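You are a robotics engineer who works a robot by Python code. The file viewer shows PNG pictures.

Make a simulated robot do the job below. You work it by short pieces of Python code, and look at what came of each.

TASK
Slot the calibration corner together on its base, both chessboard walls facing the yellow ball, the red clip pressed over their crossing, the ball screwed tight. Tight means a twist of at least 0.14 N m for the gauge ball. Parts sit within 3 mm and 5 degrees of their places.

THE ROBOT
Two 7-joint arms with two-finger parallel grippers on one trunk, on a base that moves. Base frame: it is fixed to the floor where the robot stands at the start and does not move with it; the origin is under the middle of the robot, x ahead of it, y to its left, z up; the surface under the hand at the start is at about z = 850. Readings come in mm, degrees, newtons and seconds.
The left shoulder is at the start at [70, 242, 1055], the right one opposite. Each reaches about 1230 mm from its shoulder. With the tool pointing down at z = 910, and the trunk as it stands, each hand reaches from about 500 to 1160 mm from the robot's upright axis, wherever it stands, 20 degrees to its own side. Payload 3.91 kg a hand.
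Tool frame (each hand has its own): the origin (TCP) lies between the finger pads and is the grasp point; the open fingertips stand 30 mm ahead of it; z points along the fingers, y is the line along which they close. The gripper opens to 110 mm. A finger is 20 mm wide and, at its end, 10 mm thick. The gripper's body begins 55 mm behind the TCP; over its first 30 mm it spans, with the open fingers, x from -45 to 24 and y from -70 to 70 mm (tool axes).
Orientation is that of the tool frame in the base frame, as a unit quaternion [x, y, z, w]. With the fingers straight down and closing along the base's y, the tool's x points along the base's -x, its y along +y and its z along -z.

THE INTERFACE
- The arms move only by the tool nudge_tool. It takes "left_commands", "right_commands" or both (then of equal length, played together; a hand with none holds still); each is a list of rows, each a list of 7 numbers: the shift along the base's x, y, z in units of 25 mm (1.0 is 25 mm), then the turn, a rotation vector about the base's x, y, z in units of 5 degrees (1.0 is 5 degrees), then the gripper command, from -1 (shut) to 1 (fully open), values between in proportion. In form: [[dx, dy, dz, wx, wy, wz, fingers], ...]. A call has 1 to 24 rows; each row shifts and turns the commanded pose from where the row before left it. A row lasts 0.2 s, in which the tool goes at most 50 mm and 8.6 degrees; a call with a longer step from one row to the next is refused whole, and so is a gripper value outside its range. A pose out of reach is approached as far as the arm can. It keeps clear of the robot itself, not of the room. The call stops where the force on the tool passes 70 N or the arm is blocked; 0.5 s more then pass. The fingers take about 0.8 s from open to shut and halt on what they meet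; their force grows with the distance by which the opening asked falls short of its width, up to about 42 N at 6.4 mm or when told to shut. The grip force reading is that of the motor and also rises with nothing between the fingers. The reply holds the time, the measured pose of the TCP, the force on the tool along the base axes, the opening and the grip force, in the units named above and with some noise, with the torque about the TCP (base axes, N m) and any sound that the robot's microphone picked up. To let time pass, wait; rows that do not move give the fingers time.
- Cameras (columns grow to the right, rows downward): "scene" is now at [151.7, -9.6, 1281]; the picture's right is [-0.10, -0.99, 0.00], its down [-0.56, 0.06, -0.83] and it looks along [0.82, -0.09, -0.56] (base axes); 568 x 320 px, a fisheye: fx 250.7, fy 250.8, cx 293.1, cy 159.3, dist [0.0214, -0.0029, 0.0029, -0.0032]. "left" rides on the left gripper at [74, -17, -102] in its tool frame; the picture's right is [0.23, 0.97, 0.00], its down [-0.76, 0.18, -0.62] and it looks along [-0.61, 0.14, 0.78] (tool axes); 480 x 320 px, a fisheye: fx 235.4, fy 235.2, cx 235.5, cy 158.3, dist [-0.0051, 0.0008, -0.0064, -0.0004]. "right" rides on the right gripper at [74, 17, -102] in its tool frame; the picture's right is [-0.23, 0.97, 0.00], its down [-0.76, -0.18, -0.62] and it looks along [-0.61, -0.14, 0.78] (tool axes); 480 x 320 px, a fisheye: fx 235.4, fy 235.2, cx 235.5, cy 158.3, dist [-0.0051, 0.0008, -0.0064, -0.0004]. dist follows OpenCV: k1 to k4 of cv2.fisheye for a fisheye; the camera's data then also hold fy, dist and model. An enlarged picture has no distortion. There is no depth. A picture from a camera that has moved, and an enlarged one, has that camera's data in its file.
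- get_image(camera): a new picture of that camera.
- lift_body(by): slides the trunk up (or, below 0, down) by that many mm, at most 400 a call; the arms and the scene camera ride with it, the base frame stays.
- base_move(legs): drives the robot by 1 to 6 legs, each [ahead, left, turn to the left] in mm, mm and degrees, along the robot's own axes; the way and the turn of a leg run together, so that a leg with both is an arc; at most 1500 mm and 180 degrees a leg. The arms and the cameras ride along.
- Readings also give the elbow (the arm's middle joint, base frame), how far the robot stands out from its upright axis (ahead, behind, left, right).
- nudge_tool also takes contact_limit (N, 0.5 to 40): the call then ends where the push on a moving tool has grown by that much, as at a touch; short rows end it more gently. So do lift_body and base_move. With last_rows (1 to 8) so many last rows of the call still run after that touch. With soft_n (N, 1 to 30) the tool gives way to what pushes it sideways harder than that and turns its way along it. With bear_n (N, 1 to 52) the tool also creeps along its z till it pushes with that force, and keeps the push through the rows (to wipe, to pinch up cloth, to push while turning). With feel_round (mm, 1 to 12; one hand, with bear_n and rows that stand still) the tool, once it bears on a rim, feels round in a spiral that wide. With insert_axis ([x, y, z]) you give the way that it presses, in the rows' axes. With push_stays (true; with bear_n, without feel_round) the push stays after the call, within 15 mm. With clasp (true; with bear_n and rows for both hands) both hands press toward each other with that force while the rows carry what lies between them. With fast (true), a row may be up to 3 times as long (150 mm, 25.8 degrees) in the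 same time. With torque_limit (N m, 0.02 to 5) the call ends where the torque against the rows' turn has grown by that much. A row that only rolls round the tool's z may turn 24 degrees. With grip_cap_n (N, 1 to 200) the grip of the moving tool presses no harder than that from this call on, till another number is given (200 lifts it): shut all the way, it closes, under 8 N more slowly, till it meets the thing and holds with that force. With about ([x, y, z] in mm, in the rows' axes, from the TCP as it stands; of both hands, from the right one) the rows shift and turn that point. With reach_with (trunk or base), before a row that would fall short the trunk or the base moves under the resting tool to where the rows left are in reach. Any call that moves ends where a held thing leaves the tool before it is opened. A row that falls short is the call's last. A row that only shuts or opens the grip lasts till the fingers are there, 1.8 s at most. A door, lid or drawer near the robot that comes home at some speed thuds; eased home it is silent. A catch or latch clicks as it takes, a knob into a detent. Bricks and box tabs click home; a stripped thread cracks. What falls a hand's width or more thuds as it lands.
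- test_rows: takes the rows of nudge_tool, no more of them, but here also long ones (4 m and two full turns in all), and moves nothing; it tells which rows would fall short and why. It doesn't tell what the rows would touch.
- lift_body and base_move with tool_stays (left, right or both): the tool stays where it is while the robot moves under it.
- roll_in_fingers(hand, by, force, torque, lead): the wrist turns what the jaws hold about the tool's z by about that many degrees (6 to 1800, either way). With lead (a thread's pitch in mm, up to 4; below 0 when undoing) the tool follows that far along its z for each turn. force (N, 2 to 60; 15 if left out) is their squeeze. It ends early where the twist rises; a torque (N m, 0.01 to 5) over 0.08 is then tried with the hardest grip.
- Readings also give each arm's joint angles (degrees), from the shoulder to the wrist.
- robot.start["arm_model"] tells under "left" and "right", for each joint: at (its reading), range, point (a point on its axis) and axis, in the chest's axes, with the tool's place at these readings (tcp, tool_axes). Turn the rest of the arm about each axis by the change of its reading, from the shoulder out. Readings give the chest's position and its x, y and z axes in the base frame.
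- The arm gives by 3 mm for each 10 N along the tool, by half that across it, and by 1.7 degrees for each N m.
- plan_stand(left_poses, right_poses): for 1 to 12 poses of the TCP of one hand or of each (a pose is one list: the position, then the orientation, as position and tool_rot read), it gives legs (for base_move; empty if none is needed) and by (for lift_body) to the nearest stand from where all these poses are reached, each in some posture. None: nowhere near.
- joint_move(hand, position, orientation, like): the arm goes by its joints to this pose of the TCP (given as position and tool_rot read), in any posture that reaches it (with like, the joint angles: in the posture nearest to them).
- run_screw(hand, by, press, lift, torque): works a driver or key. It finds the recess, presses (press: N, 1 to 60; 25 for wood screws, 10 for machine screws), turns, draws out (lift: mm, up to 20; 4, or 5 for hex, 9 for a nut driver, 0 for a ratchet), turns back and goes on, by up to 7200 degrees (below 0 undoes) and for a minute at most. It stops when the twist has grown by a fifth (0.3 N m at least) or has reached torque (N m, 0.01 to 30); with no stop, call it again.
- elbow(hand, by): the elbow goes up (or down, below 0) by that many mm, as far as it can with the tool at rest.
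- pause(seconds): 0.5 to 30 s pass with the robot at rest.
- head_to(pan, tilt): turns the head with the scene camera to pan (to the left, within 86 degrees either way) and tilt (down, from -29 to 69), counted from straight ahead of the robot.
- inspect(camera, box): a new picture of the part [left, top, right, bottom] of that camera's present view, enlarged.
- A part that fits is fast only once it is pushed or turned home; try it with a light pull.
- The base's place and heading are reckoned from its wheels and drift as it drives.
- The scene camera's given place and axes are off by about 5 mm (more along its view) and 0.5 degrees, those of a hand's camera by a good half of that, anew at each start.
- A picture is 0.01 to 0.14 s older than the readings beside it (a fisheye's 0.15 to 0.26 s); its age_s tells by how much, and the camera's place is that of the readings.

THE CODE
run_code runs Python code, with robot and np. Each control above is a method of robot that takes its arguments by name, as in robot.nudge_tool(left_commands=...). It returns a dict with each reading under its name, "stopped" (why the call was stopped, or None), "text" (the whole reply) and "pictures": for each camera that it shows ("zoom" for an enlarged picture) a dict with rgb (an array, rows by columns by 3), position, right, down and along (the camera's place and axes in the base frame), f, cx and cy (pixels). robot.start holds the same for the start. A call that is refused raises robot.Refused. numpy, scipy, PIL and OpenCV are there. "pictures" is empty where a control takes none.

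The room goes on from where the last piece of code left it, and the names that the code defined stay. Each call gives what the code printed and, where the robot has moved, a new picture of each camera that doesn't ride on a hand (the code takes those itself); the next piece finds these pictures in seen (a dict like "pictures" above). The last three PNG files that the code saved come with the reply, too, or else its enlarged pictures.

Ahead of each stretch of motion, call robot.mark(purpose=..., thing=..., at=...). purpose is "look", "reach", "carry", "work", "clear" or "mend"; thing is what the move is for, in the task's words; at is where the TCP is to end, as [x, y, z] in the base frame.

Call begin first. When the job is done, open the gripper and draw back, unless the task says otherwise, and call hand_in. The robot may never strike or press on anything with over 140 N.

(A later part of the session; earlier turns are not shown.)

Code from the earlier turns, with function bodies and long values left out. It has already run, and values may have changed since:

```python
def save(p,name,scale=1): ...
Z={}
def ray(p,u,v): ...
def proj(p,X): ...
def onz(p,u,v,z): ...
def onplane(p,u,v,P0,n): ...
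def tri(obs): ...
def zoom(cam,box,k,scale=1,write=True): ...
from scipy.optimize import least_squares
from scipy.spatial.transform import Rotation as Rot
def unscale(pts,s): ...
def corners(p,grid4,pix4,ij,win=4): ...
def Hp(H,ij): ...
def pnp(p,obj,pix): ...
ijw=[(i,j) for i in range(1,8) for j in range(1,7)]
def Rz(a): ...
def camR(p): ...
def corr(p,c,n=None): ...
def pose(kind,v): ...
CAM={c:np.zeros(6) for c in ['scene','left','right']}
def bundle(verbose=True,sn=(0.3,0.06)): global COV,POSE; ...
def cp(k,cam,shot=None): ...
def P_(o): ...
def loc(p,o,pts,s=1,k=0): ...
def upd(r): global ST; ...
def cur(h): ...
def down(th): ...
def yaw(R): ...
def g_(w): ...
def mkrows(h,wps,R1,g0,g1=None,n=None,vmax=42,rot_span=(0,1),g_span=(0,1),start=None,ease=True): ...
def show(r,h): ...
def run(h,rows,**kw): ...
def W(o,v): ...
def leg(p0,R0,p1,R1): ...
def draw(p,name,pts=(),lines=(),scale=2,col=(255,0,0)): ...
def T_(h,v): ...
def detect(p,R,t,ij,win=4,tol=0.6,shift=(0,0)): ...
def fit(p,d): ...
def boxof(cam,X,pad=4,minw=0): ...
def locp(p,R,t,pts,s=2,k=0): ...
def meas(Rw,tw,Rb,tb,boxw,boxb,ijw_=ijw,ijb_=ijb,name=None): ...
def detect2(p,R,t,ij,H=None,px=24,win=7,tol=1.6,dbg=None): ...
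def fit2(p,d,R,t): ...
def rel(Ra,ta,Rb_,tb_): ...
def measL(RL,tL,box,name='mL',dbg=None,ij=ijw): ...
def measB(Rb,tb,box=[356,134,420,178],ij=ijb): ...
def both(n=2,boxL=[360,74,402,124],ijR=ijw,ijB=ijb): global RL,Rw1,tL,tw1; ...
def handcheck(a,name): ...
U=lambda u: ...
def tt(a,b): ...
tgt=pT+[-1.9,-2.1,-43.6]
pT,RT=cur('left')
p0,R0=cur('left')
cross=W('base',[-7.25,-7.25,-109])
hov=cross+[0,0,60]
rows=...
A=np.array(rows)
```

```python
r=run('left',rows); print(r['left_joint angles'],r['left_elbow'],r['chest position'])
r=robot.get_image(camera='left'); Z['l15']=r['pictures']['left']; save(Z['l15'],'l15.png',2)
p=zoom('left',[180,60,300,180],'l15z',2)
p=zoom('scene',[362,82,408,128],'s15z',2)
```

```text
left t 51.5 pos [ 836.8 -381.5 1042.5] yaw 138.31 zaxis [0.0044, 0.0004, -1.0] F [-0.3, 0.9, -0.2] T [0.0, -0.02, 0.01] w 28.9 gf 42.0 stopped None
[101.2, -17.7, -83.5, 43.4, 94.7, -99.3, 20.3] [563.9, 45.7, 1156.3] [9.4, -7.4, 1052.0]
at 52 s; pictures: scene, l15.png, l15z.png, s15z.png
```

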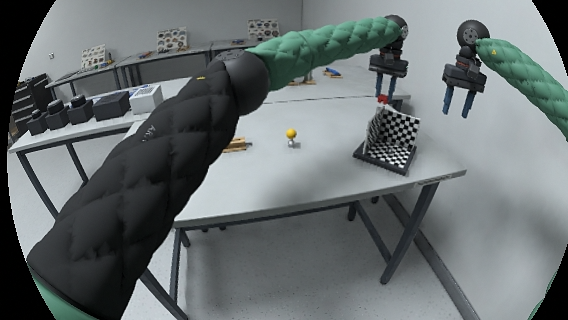

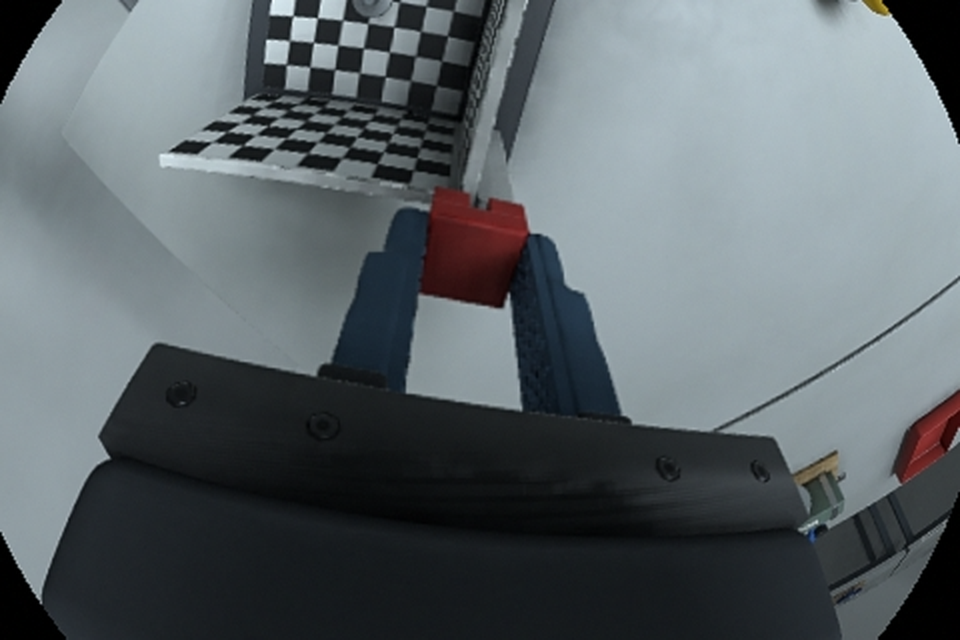

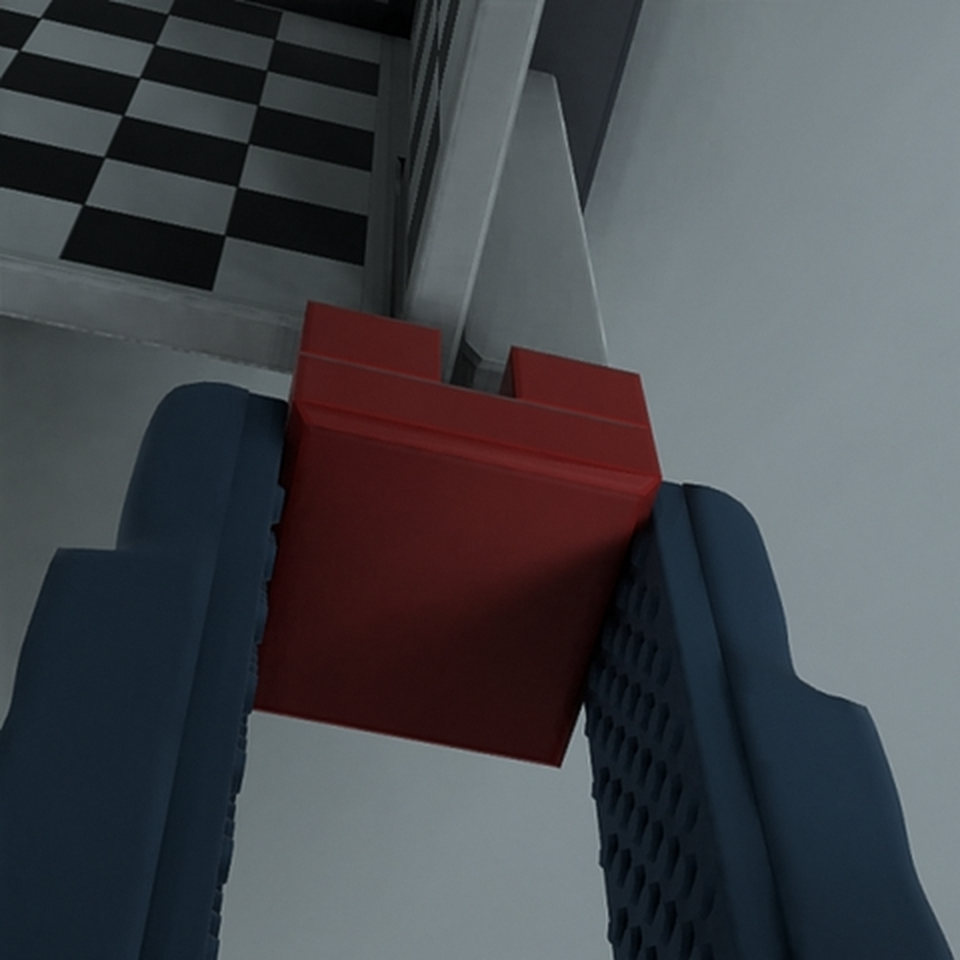

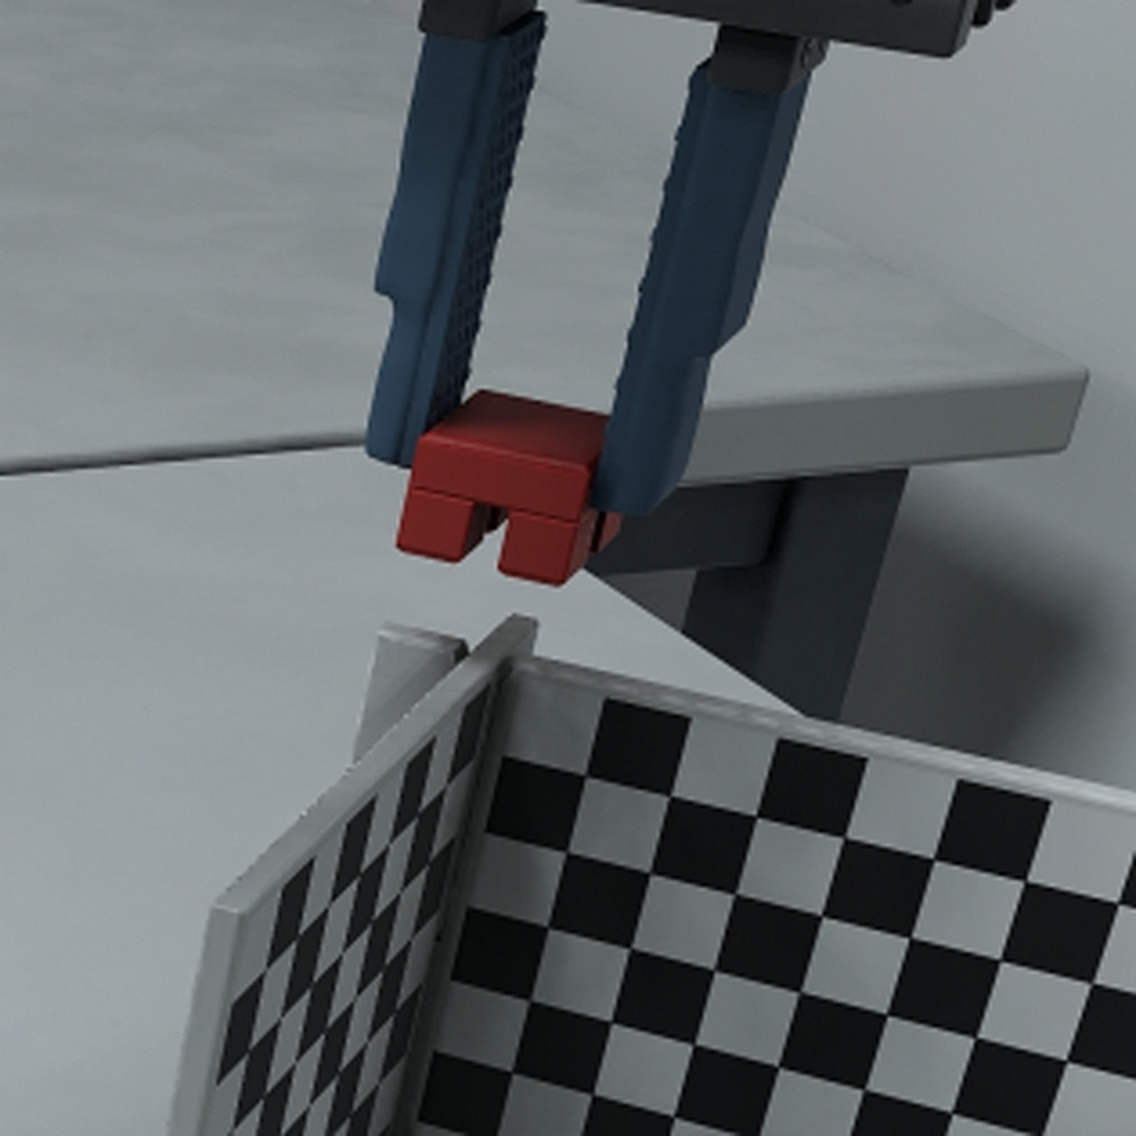

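```python
def inframe(p,R,t):
    q=dict(p); q['position']=R.T@(p['position']-t)
    for k in ('right','down','along'): q[k]=R.T@p[k]
    return q
Rw1,tw1=P_('wR1')
def clipmeas(name,spts=None):
    global Rwl,twl
    pw=corr(zoom('left',[75,0,260,110],name+'w',2),CAM['left'])
    d=detect2(pw,Rwl,twl,ijw); Rwl,twl,e=fit2(pw,d,Rwl,twl); print('left wall R',len(d[0]),round(e,2),twl)
    pl=corr(zoom('left',[180,60,300,180],name+'l',2),CAM['left'])
    ps=corr(zoom('scene',[366,92,414,140],name+'s',2),CAM['scene'])
    d=detect2(ps,Rw1,tw1,ijw); Rs,ts,e=fit2(ps,d,Rw1,tw1); print('scene wall R',len(d[0]),round(e,2),ts)
    return inframe(pl,Rwl,twl),inframe(ps,Rs,ts),inframe(pw,Rwl,twl)
Rwl,twl=Rw1.copy(),tw1.copy()
ql,qs,qw=clipmeas('c15')
draw(qw,'c15w.png',pts=[(i*15,j*15,0) for i in range(9) for j in range(8)])
```

```text
left wall R 41 0.07 [ 831.2  -386.    977.38]
scene wall R 41 0.14 [ 830.49 -385.83  979.07]
at 52 s; pictures: c15l.png, c15s.png, c15w.png
```

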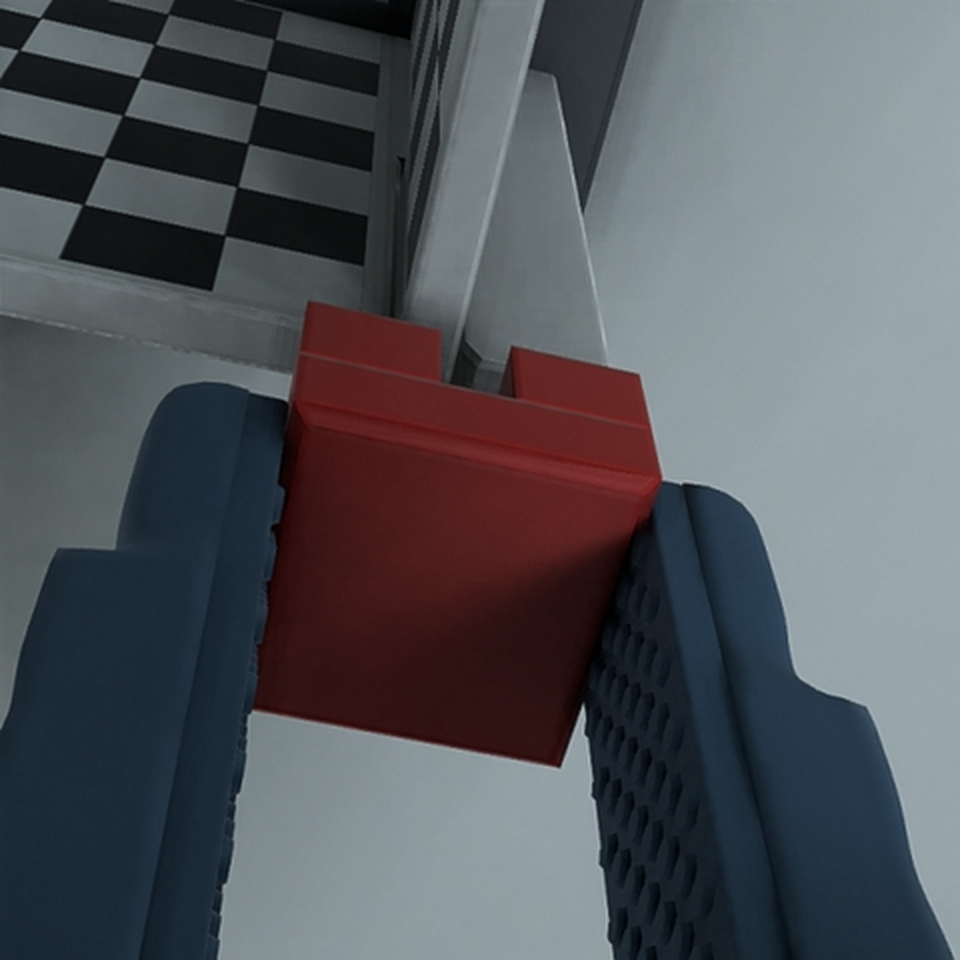

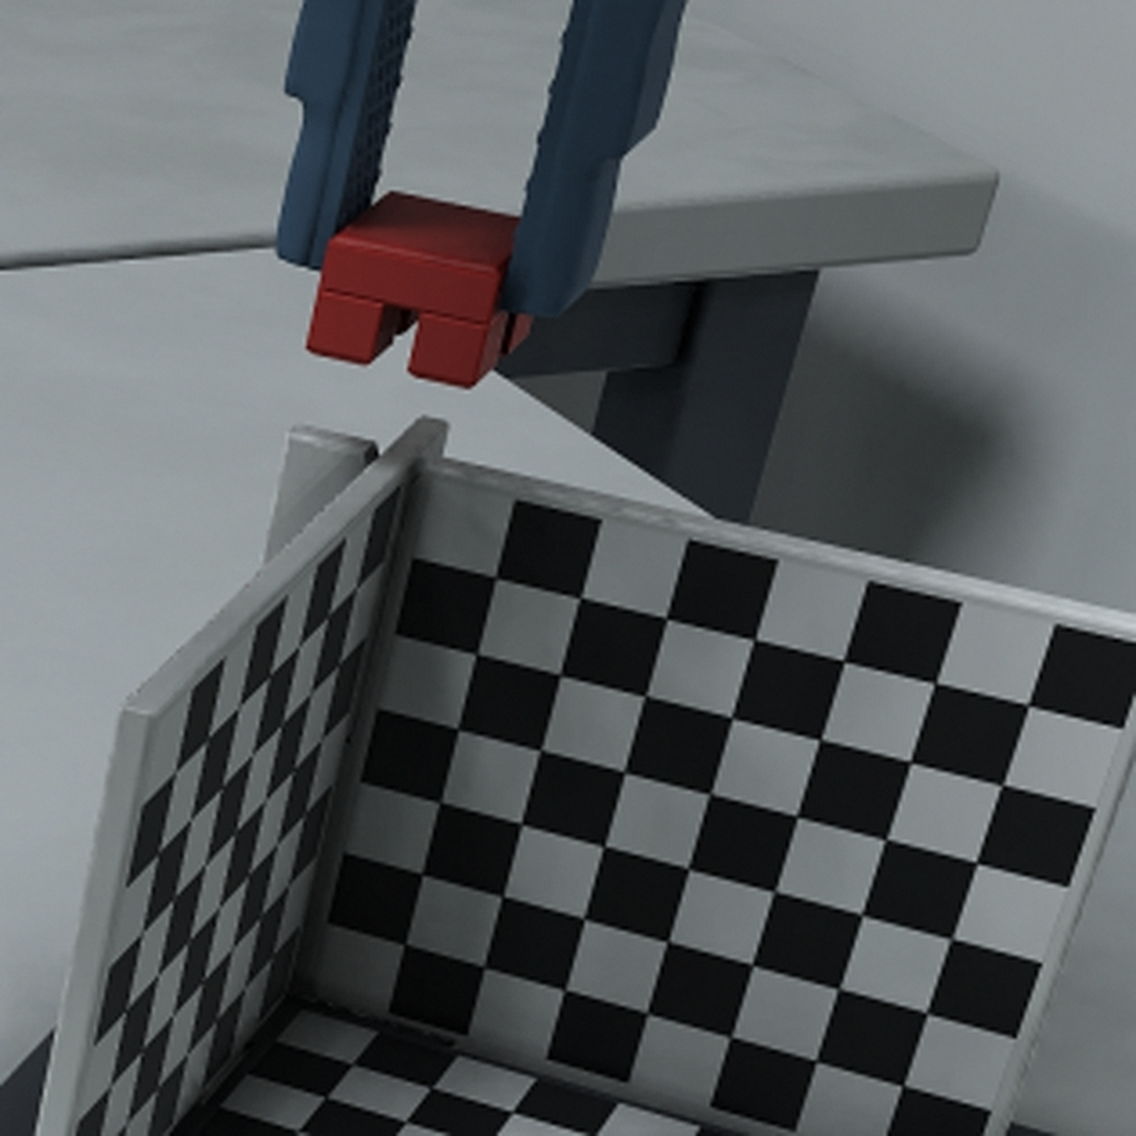

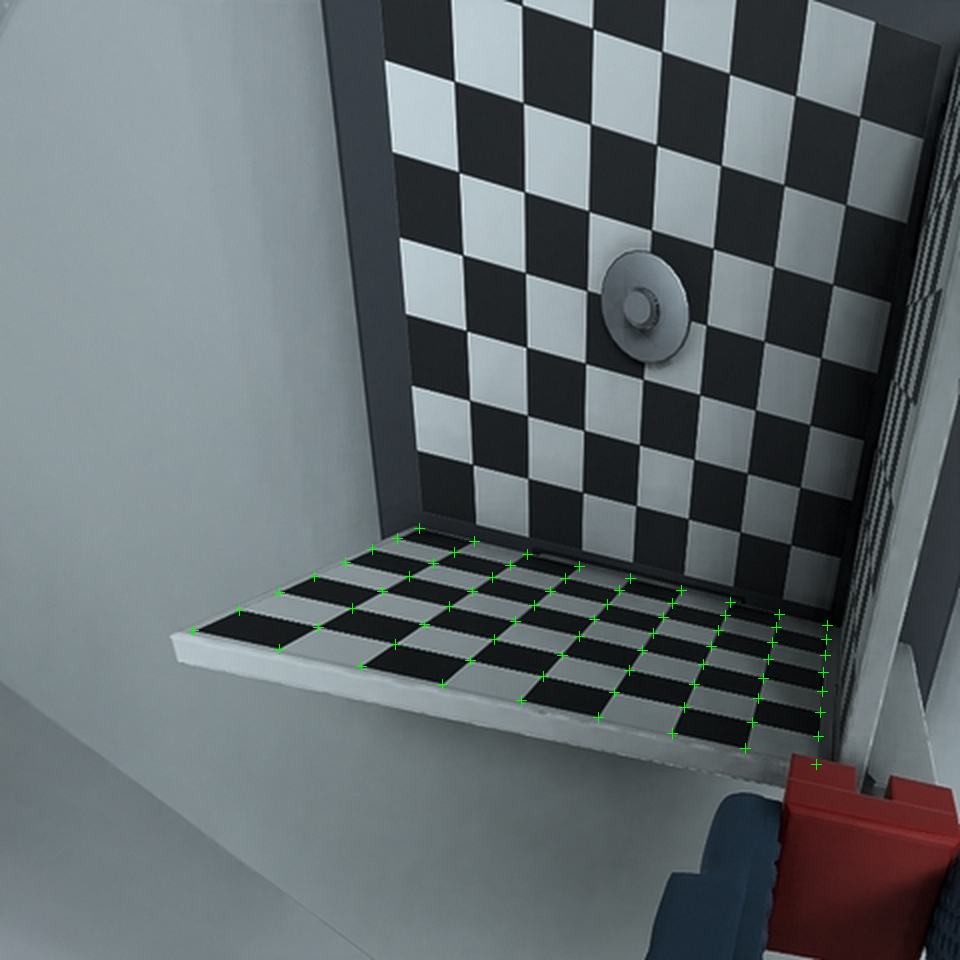

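```python
HP=[(299,352),(650,429),(441,381),(515,398),(309,301),(640,375),(295,402),(661,479),(560,767)]
SP=[(490,323),(321,289),(421,311),(383,303),(474,383),(306,348),(499,271),(329,240),(391,192)]
CP=[]
for a_,b_ in zip(HP,SP):
    X,e=tri([(ql,*U(a_)),(qs,*U(b_))]); CP.append(X); print(X,e)
CP=np.array(CP)
Rc=np.stack([ql['right'],ql['down'],ql['along']],1); CPcam=(CP-ql['position'])@Rc
print('wall L top',[onplane(ql,*U(u),(0,-2,0),(0,1,0)) for u in [(407,310),(476,0),(452,375),(546,0)]])
print('wall R top',[onplane(ql,*U(u),(0,-2,0),(0,1,0)) for u in [(0,256),(300,318),(0,315),(290,372)]])
print('scene wall L top end',[onplane(qs,*U(u),(0,-2,0),(0,1,0)) for u in [(417,416),(448,421),(120,707),(150,712)]])
print('cams',ql['position'],qs['position'])
```

```text
[  6.02 -33.92 -10.82] [0.13 0.13]
[-23.78 -33.48 -10.34] [0.27 0.27]
[ -5.85 -33.44 -10.69] [0.11 0.11]
[-12.35 -33.4  -10.59] [0.06 0.06]
[  5.74 -22.95 -10.65] [0.09 0.09]
[-24.14 -22.5  -10.19] [0.17 0.17]
[  5.65 -43.13 -10.94] [0.02 0.02]
[-23.98 -42.25 -10.36] [0.07 0.07]
[-23.23 -42.8   19.12] [0.46 0.46]
wall L top [array([-4.4, -2. , -3.1]), array([ -4.33,  -2.  , -32.6 ]), array([-10.31,  -2.  ,   2.64]), array([-10.4 ,  -2.  , -33.97])]
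wall R top [array([35.31, -2.  ,  0.25]), array([ 5.81, -2.  ,  0.06]), array([34.91, -2.  ,  6.31]), array([ 5.81, -2.  ,  5.94])]
scene wall L top end [array([-10.47,  -2.  ,  23.38]), array([-5.06, -2.  , 24.31]), array([  -9.95,   -2.  , -126.73]), array([  -5.37,   -2.  , -125.69])]
cams [   8.41 -166.01  -70.76] [ 174.61 -299.28 -755.17]
at 52 s; pictures: none, as the robot has not moved
```

```python
h=14.9
M=np.array([(h,9.3,-h),(-h,9.3,-h),(3.2,9.3,-h),(-3.2,9.3,-h),(h,20,-h),(-h,20,-h),(h,0.2,-h),(-h,0.2,-h),(-h,0.2,h)])
def fitclip(ql,qs,SP,HP=HP,x0=None):
    def f(x):
        Xw=M@Rot.from_rotvec(np.radians(x[3:6])).as_matrix().T+x[:3]
        r=[(proj(ql,Xw)-U(HP)).ravel()]
        if SP is not None: r.append((proj(qs,Xw)-U(SP)).ravel())
        return np.concatenate(r)
    s=least_squares(f,np.array([-9,-43,4,0,0,0.]) if x0 is None else x0); return s.x,np.sqrt(np.mean(s.fun**2))
xc,e=fitclip(ql,qs,SP); print(xc,e); print(fitclip(ql,qs,None))
print('foot centre',Rot.from_rotvec(np.radians(xc[3:])).apply([0,21,0])+xc[:3])
E=[onplane(ql,*U(u),(0,-42.7,0),(0,1,0)) for u in [(295,402),(661,479),(255,709),(560,767)]]; print(np.array(E))
print(np.degrees(np.arctan2(E[0][2]-E[1][2],E[0][0]-E[1][0])),np.degrees(np.arctan2(E[2][2]-E[3][2],E[2][0]-E[3][0])))
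```

```text
[ -8.98 -42.88   4.28   0.14   0.68  -0.28] 0.7626946567402649
(array([ -9.06, -42.43,   4.47,   0.14,   0.32,   0.33]), np.float64(0.4773976097566976))
foot centre [ -8.87 -21.88   4.33]
[[  5.66 -42.7  -10.73]
 [-23.93 -42.7  -10.6 ]
 [  4.1  -42.7   18.78]
 [-23.72 -42.7   19.13]]
-0.2605116347163401 -0.717234806089491
at 52 s; pictures: none, as the robot has not moved
```

```python
d=Rw1@np.array([1.6,16.5,-1.25])
rows=[list(np.r_[d*f/25,0,0,0.5*f/5,-1]) for f in (0.3,0.35,0.25,0.1)]
r=run('left',rows)
def clipnow(name):
    ql,qs,qw=clipmeas(name)
    Rc=np.stack([ql['right'],ql['down'],ql['along']],1)
    # clip is rigid with the hand camera
    Rclip=Rc@RC_clip; tclip=ql['position']+Rc@tC_clip
    print('clip top',tclip,'foot',tclip+Rclip@[0,21,0],'rot',np.degrees(Rot.from_matrix(Rclip).as_rotvec()))
    Xw=M@Rclip.T+tclip
    draw(qs,name+'s.png',pts=Xw); draw(ql,name+'l.png',pts=Xw)
    return ql,qs
Rc=np.stack([ql['right'],ql['down'],ql['along']],1)
RC_clip=Rc.T@Rot.from_rotvec(np.radians([0.14,0.5,0])).as_matrix(); tC_clip=Rc.T@(xc[:3]-ql['position'])
ql,qs=clipnow('c16')
```

```text
left t 52.7 pos [ 834.2 -382.6 1025.3] yaw 138.78 zaxis [-0.0005, 0.0044, -1.0] F [-1.1, -1.0, -0.3] T [0.02, -0.02, 0.0] w 28.9 gf 41.8 stopped None
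left wall R 41 0.07 [ 831.39 -389.39  976.83]
scene wall R 41 0.14 [ 830.43 -385.9   979.03]
clip top [ -7.89 -26.71   1.39] foot [-7.91 -5.71  1.42] rot [0.08 0.01 0.05]
at 53 s; pictures: scene, c16w.png, c16s.png, c16l.png
```

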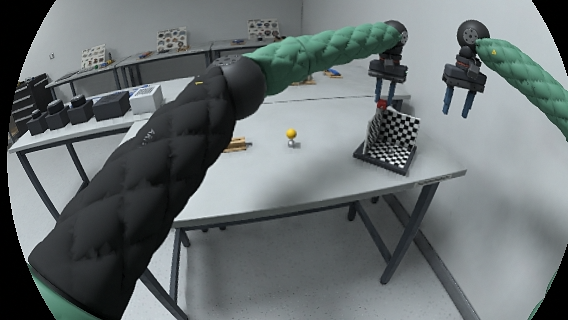

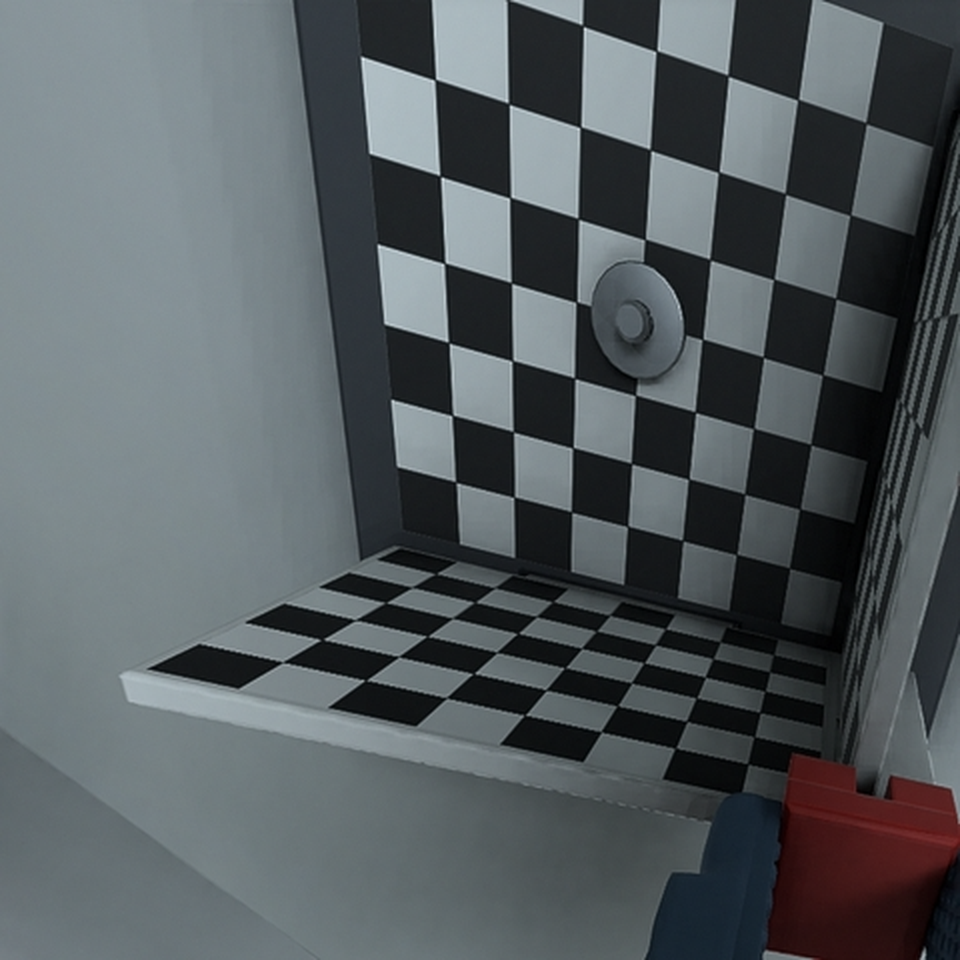

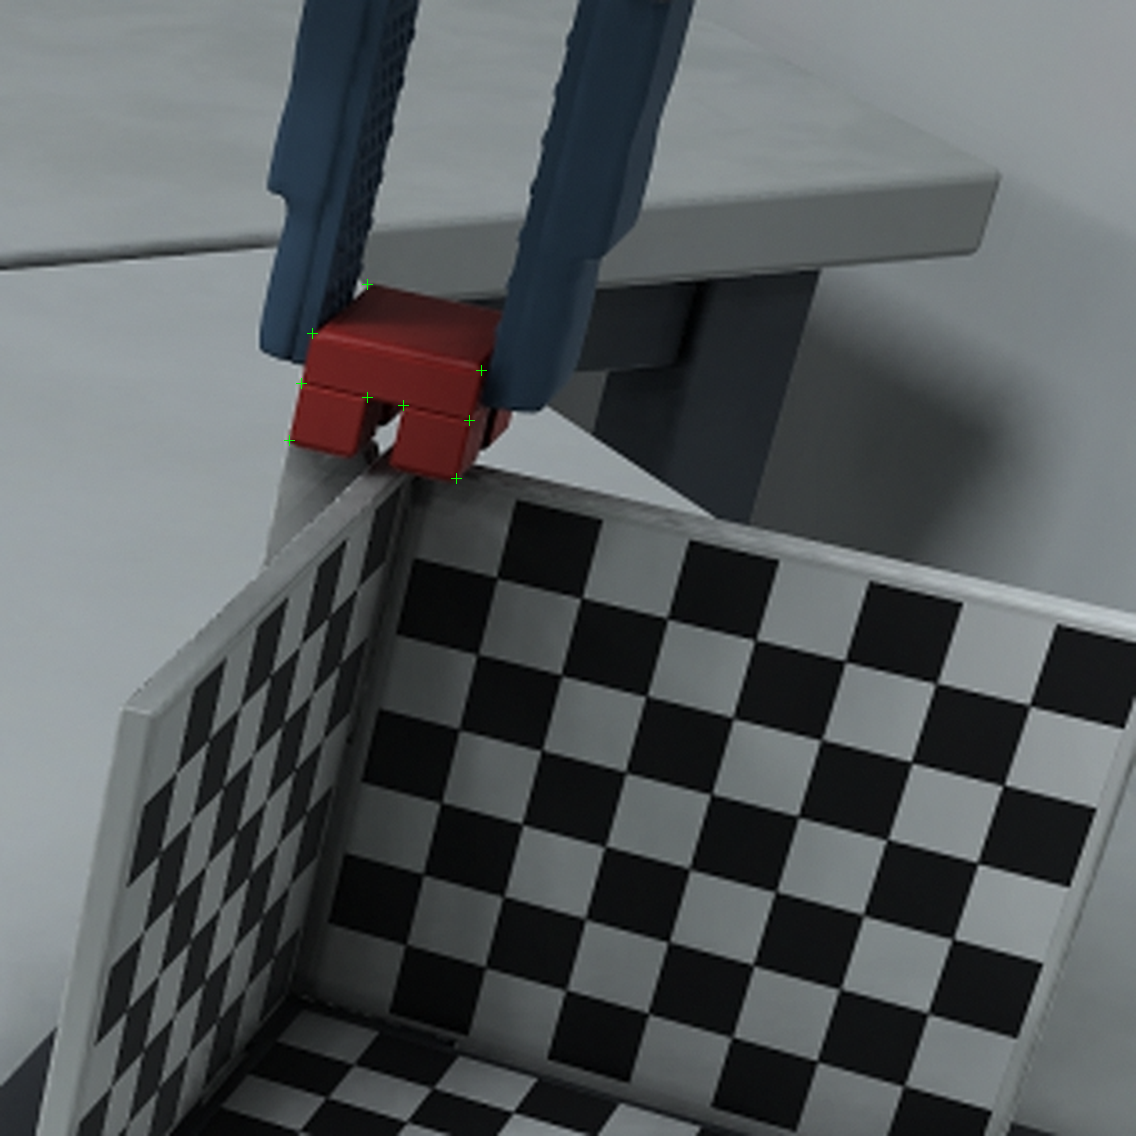

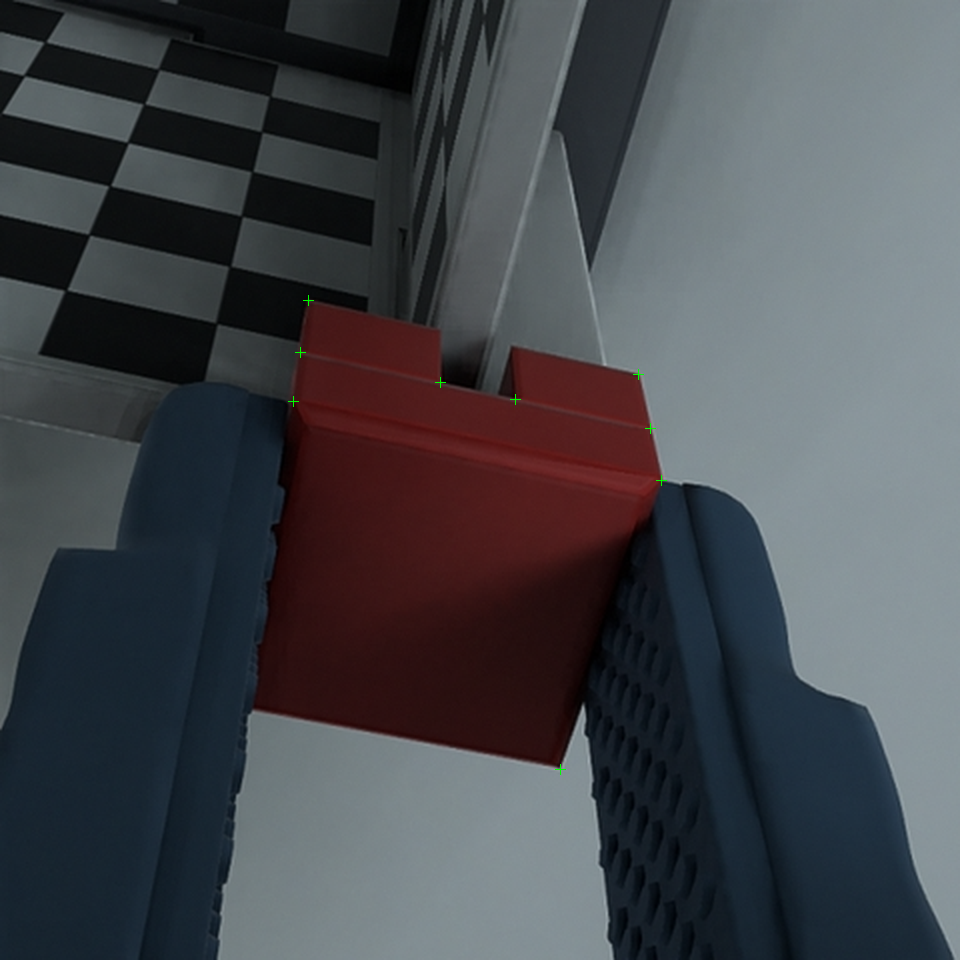

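```python
d=Rw1@np.array([0.6,1.5,1.6])
rows=[list(np.r_[d*f/25,0,0,0,-1]) for f in (0.5,0.5)]
r=run('left',rows)
ql,qs=clipnow('c17')
```

```text
left t 53.3 pos [ 835.5 -383.9 1021.9] yaw 138.78 zaxis [-0.0005, 0.0044, -1.0] F [-0.4, -0.7, -0.4] T [-0.03, 0.04, 0.01] w 28.9 gf 42.3 stopped None
left wall R 41 0.08 [ 832.44 -387.54  975.41]
scene wall R 41 0.14 [ 830.45 -386.07  978.84]
clip top [ -7.28 -25.77   2.61] foot [-7.28 -4.77  2.63] rot [0.04 0.03 0.01]
at 53 s; pictures: scene, c17w.png, c17s.png, c17l.png
```

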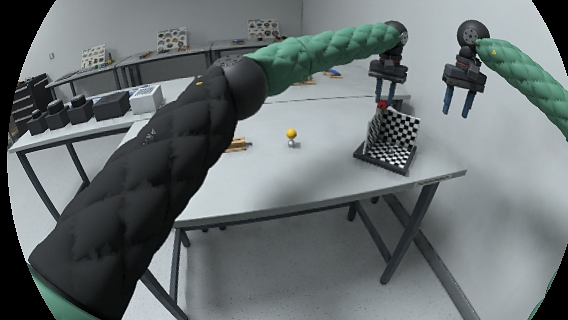

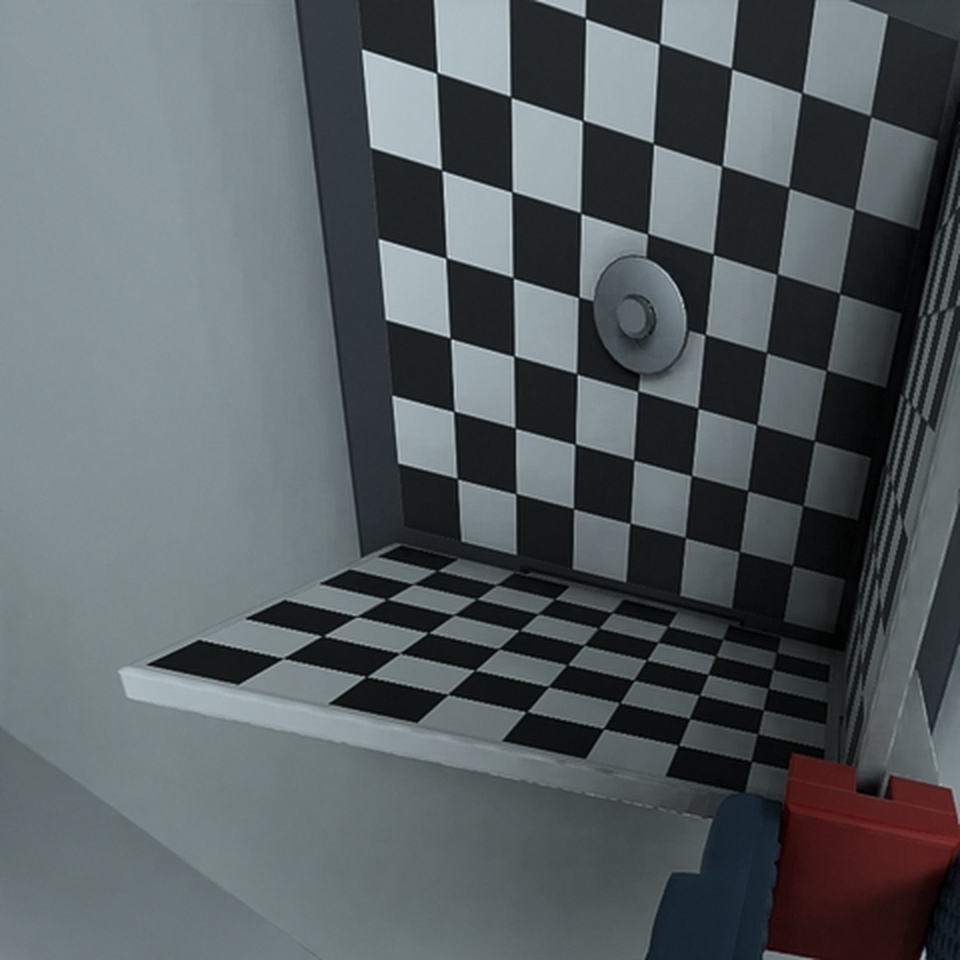

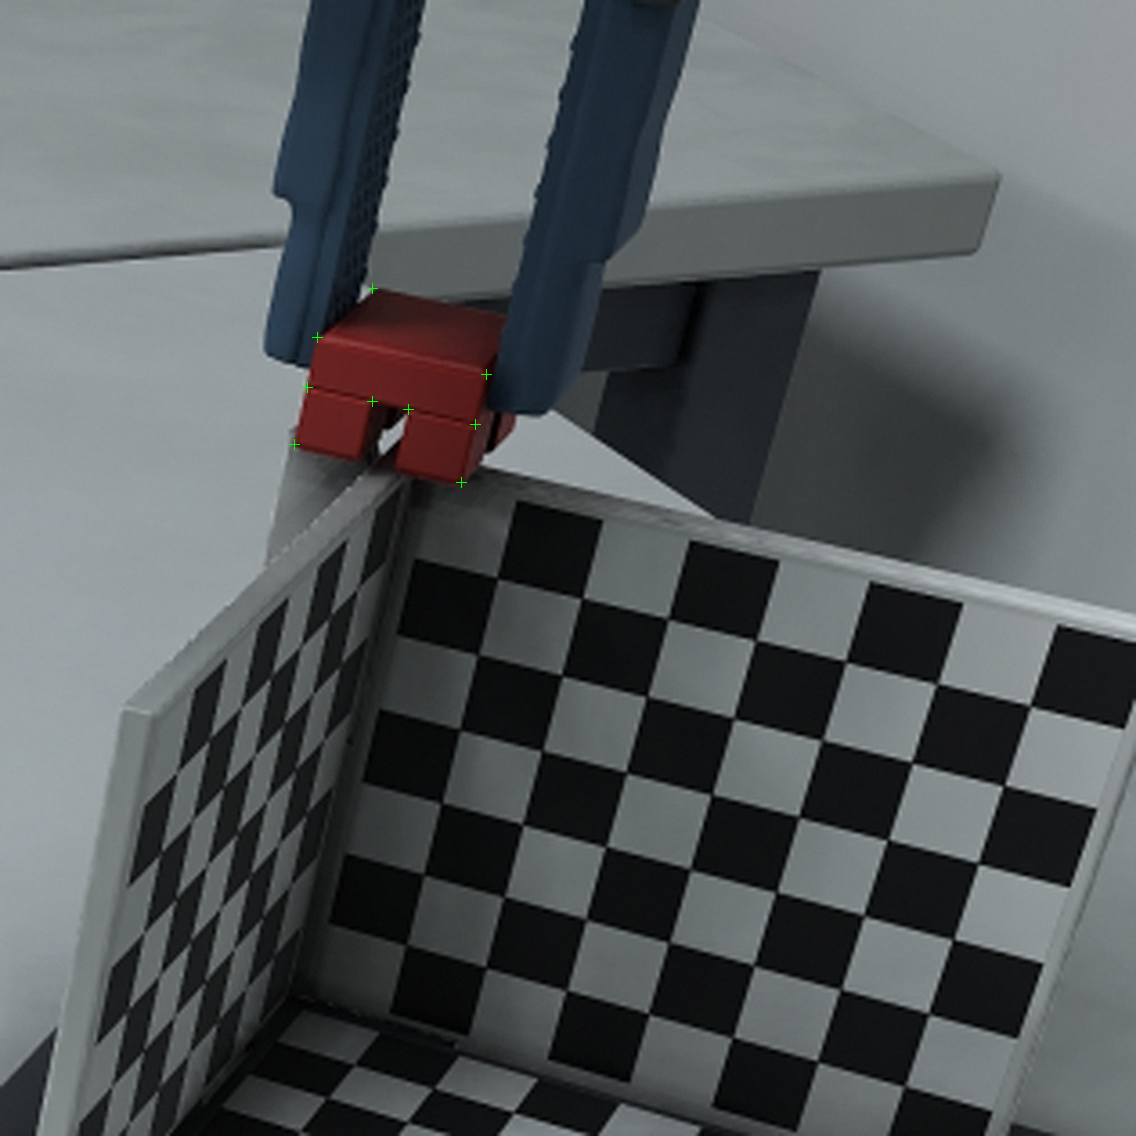

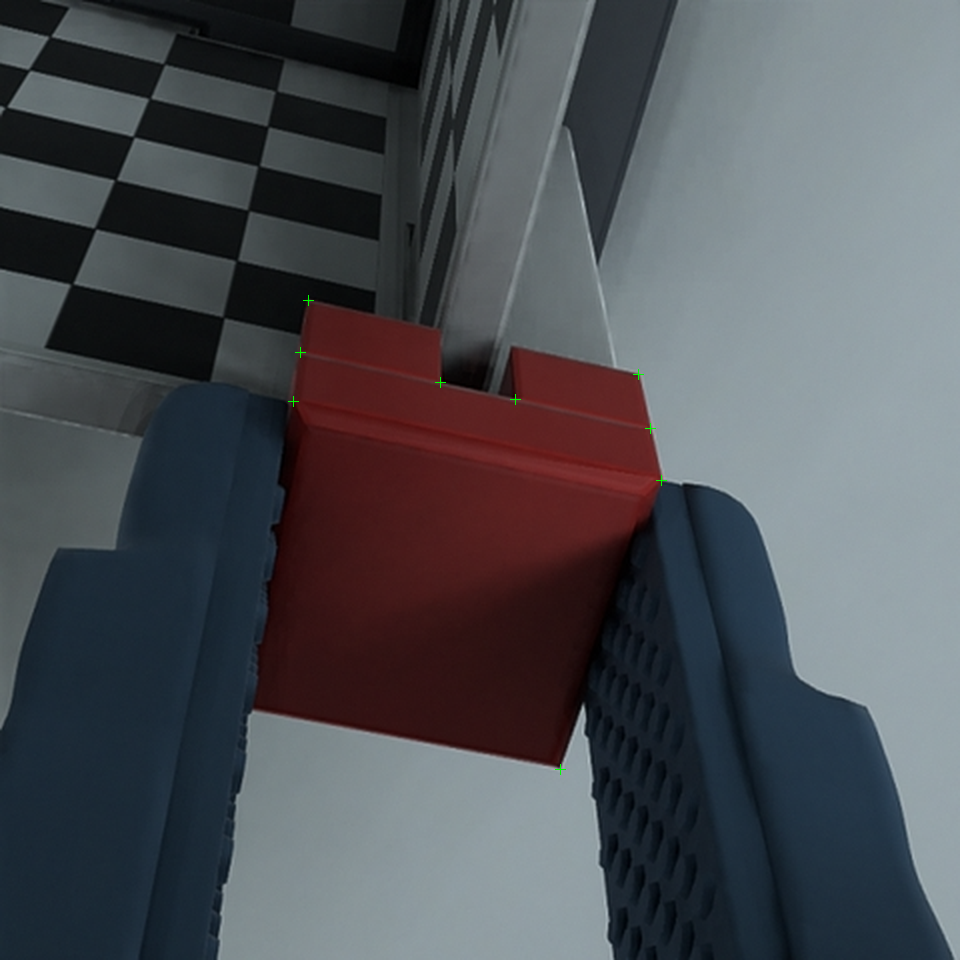

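```python
robot.mark(purpose='work',thing='red clip pressed over the crossing',at=[836,-384,1008])
d=Rw1@np.array([0,2.0,0.5])
rows=[list(np.r_[d/25,0,0,0,-1])]+[[0,0,-2/25,0,0,0,-1]]*10
r=run('left',rows,contact_limit=12)
print([k for k in r.keys()])
ql,qs=clipnow('c18')
```

```text
left t 55.9 pos [ 836.  -384.9 1011.3] yaw 138.67 zaxis [-0.0016, 0.007, -1.0] F [-0.3, 0.1, 2.7] T [0.07, 0.06, 0.0] w 28.9 gf 41.3 stopped stopped in row 11 (left hand): the force on the tool changed by as much as was asked; the commanded pose now lies on the row's line, as far along as the tool got
    heard: snap
['stopped', 'text', 'time', 'left_position', 'left_tool_rot', 'left_force', 'left_torque', 'left_grip_width', 'left_finger_force', 'left_joint angles', 'left_elbow', 'right_position', 'right_tool_rot', 'right_force', 'right_torque', 'right_grip_width', 'right_finger_force', 'right_joint angles', 'right_elbow', "left joints allow a turn about the tool's z of", 'trunk travel left (down, up)', 'robot x, y, heading', 'stands out', 'chest position', 'chest axes', 'head pan, tilt', 'heard', 'stopped in row 11 (left hand)', 'pictures']
left wall R 39 0.07 [ 831.63 -387.85  977.8 ]
scene wall R 40 0.13 [ 831.38 -386.85  978.7 ]
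clip top [ -7.29 -12.31   3.21] foot [-7.25  8.69  3.25] rot [ 0.12 -0.02 -0.11]
at 56 s; pictures: scene, c18w.png, c18s.png, c18l.png
```

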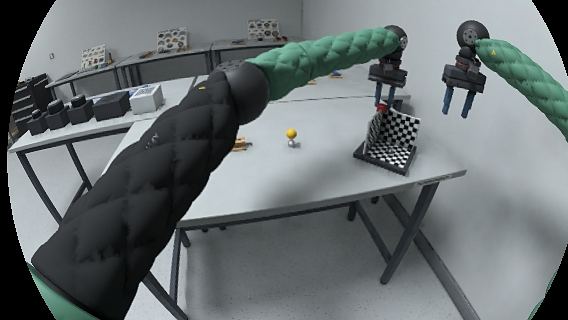

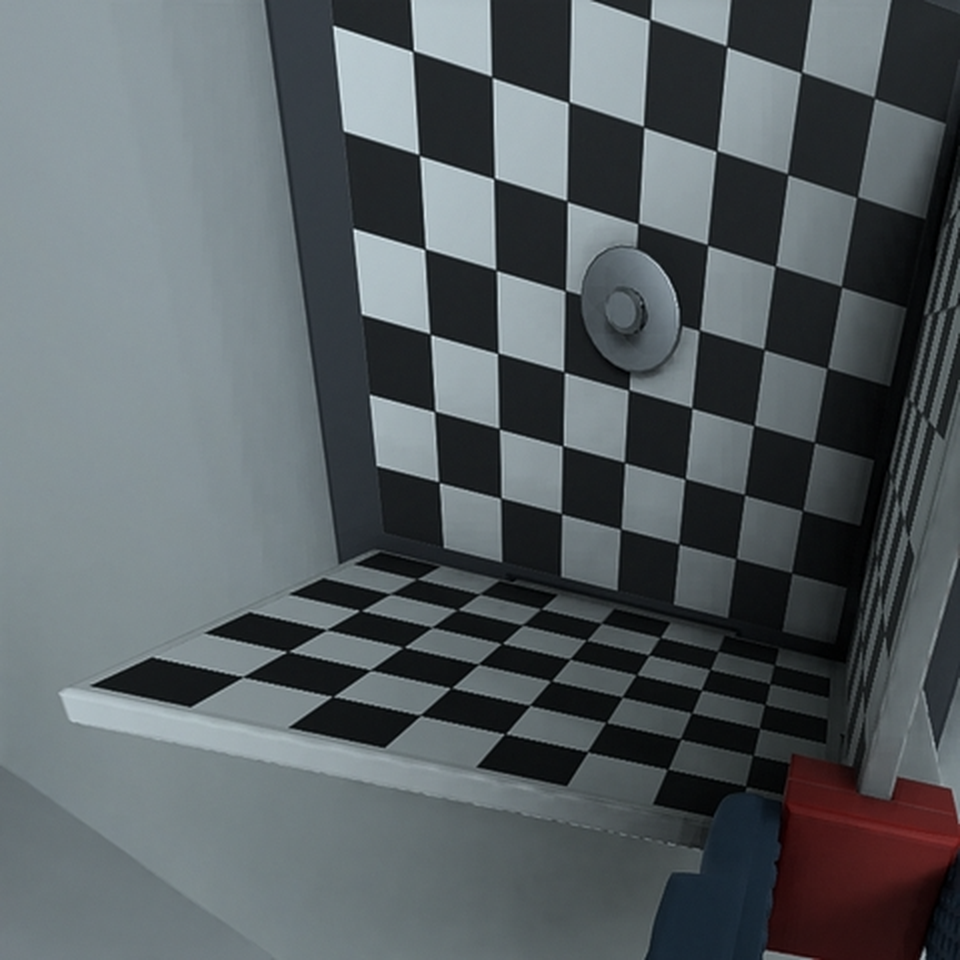

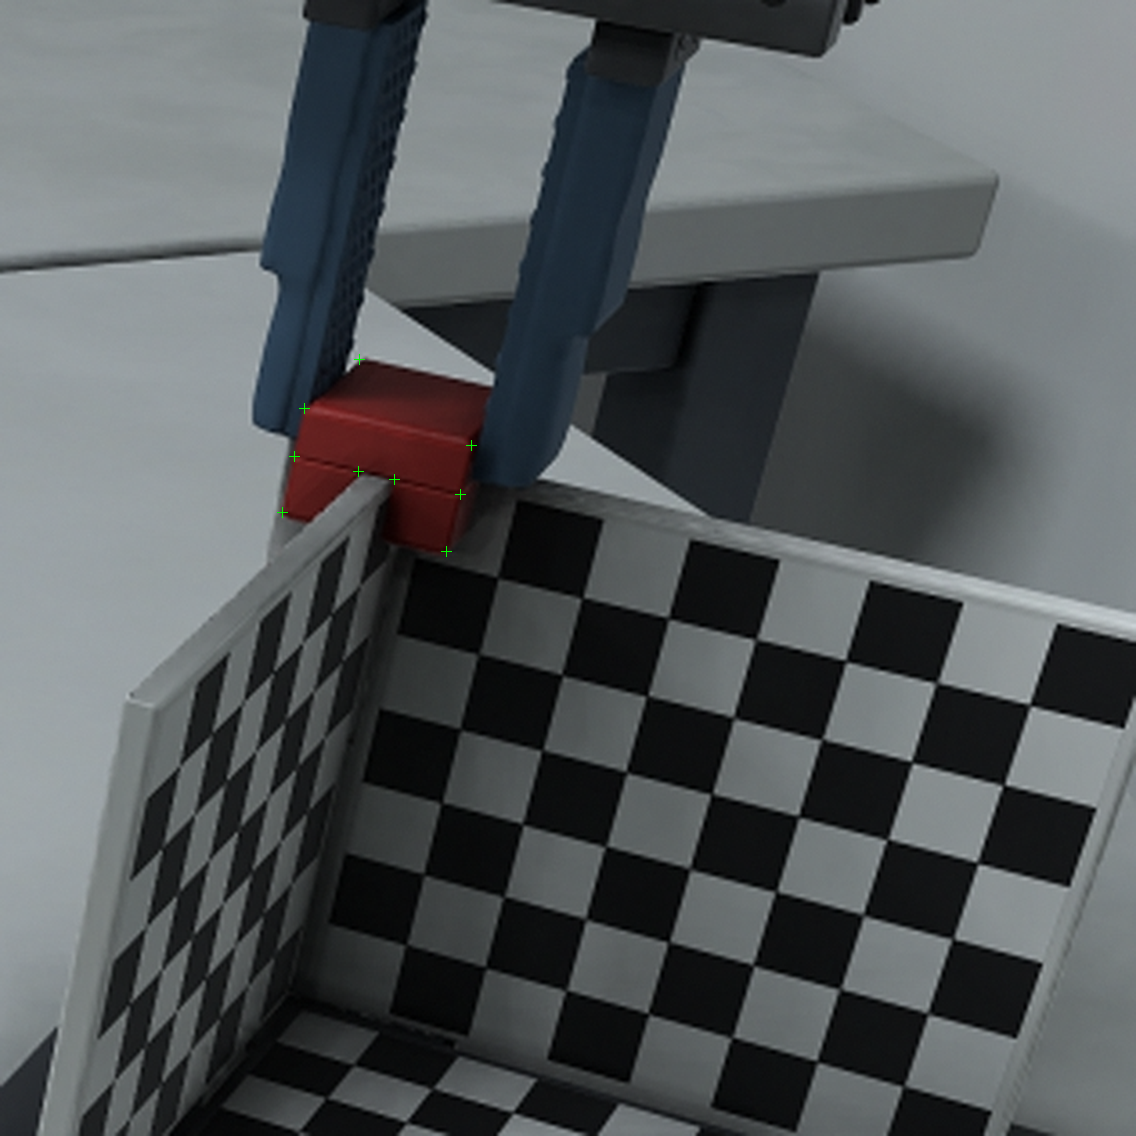

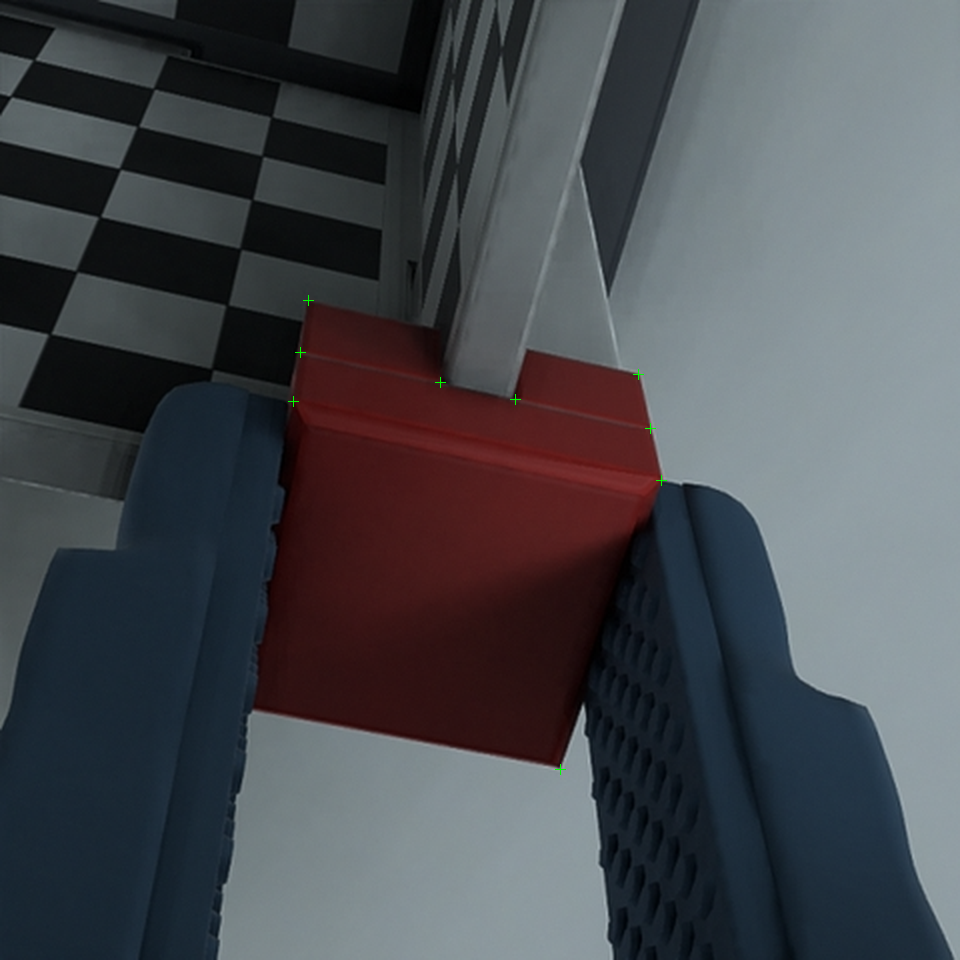

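```python
Rw1_,tw1_=Rw1.copy(),tw1.copy()
a=both(2,boxL=[355,106,395,156])
p=zoom('scene',[352,98,428,176],'s18',2)
p=zoom('scene',[356,128,386,160],'s18b',2)
print(r['heard'])
```

```text
42 0.2 36 0.1 40 0.13 base [ 827.44 -383.43  871.57] yaw -131.53
 L [  -4.19  117.9  -107.62] [[-0.0001, -1.0, 0.0052], [-0.0, 0.0052, 1.0], [-1.0, 0.0001, -0.0]] slot mouth [-7.21 -8.34  0.04] far [-7.2  96.51  9.49]
 R [  -0.04   -5.18 -107.12] [[1.0, -0.0002, 0.0002], [-0.0002, 0.0068, 1.0], [-0.0002, -1.0, 0.0068]] slot mouth [  -6.74   -8.19 -109.1 ]
42 0.19 36 0.1 40 0.14 base [ 827.97 -383.6   871.37] yaw -131.52
 L [  -4.14  118.   -107.57] [[0.0002, -1.0, 0.005], [0.0002, 0.005, 1.0], [-1.0, -0.0002, 0.0002]] slot mouth [-7.09 -8.25  0.07] far [-7.11 96.59  9.54]
 R [   0.17   -4.69 -107.34] [[1.0, -0.0002, 0.0001], [-0.0001, 0.007, 1.0], [-0.0002, -1.0, 0.007]] slot mouth [  -6.53   -7.71 -109.32]
snap
at 56 s; pictures: s18.png, s18b.png
```

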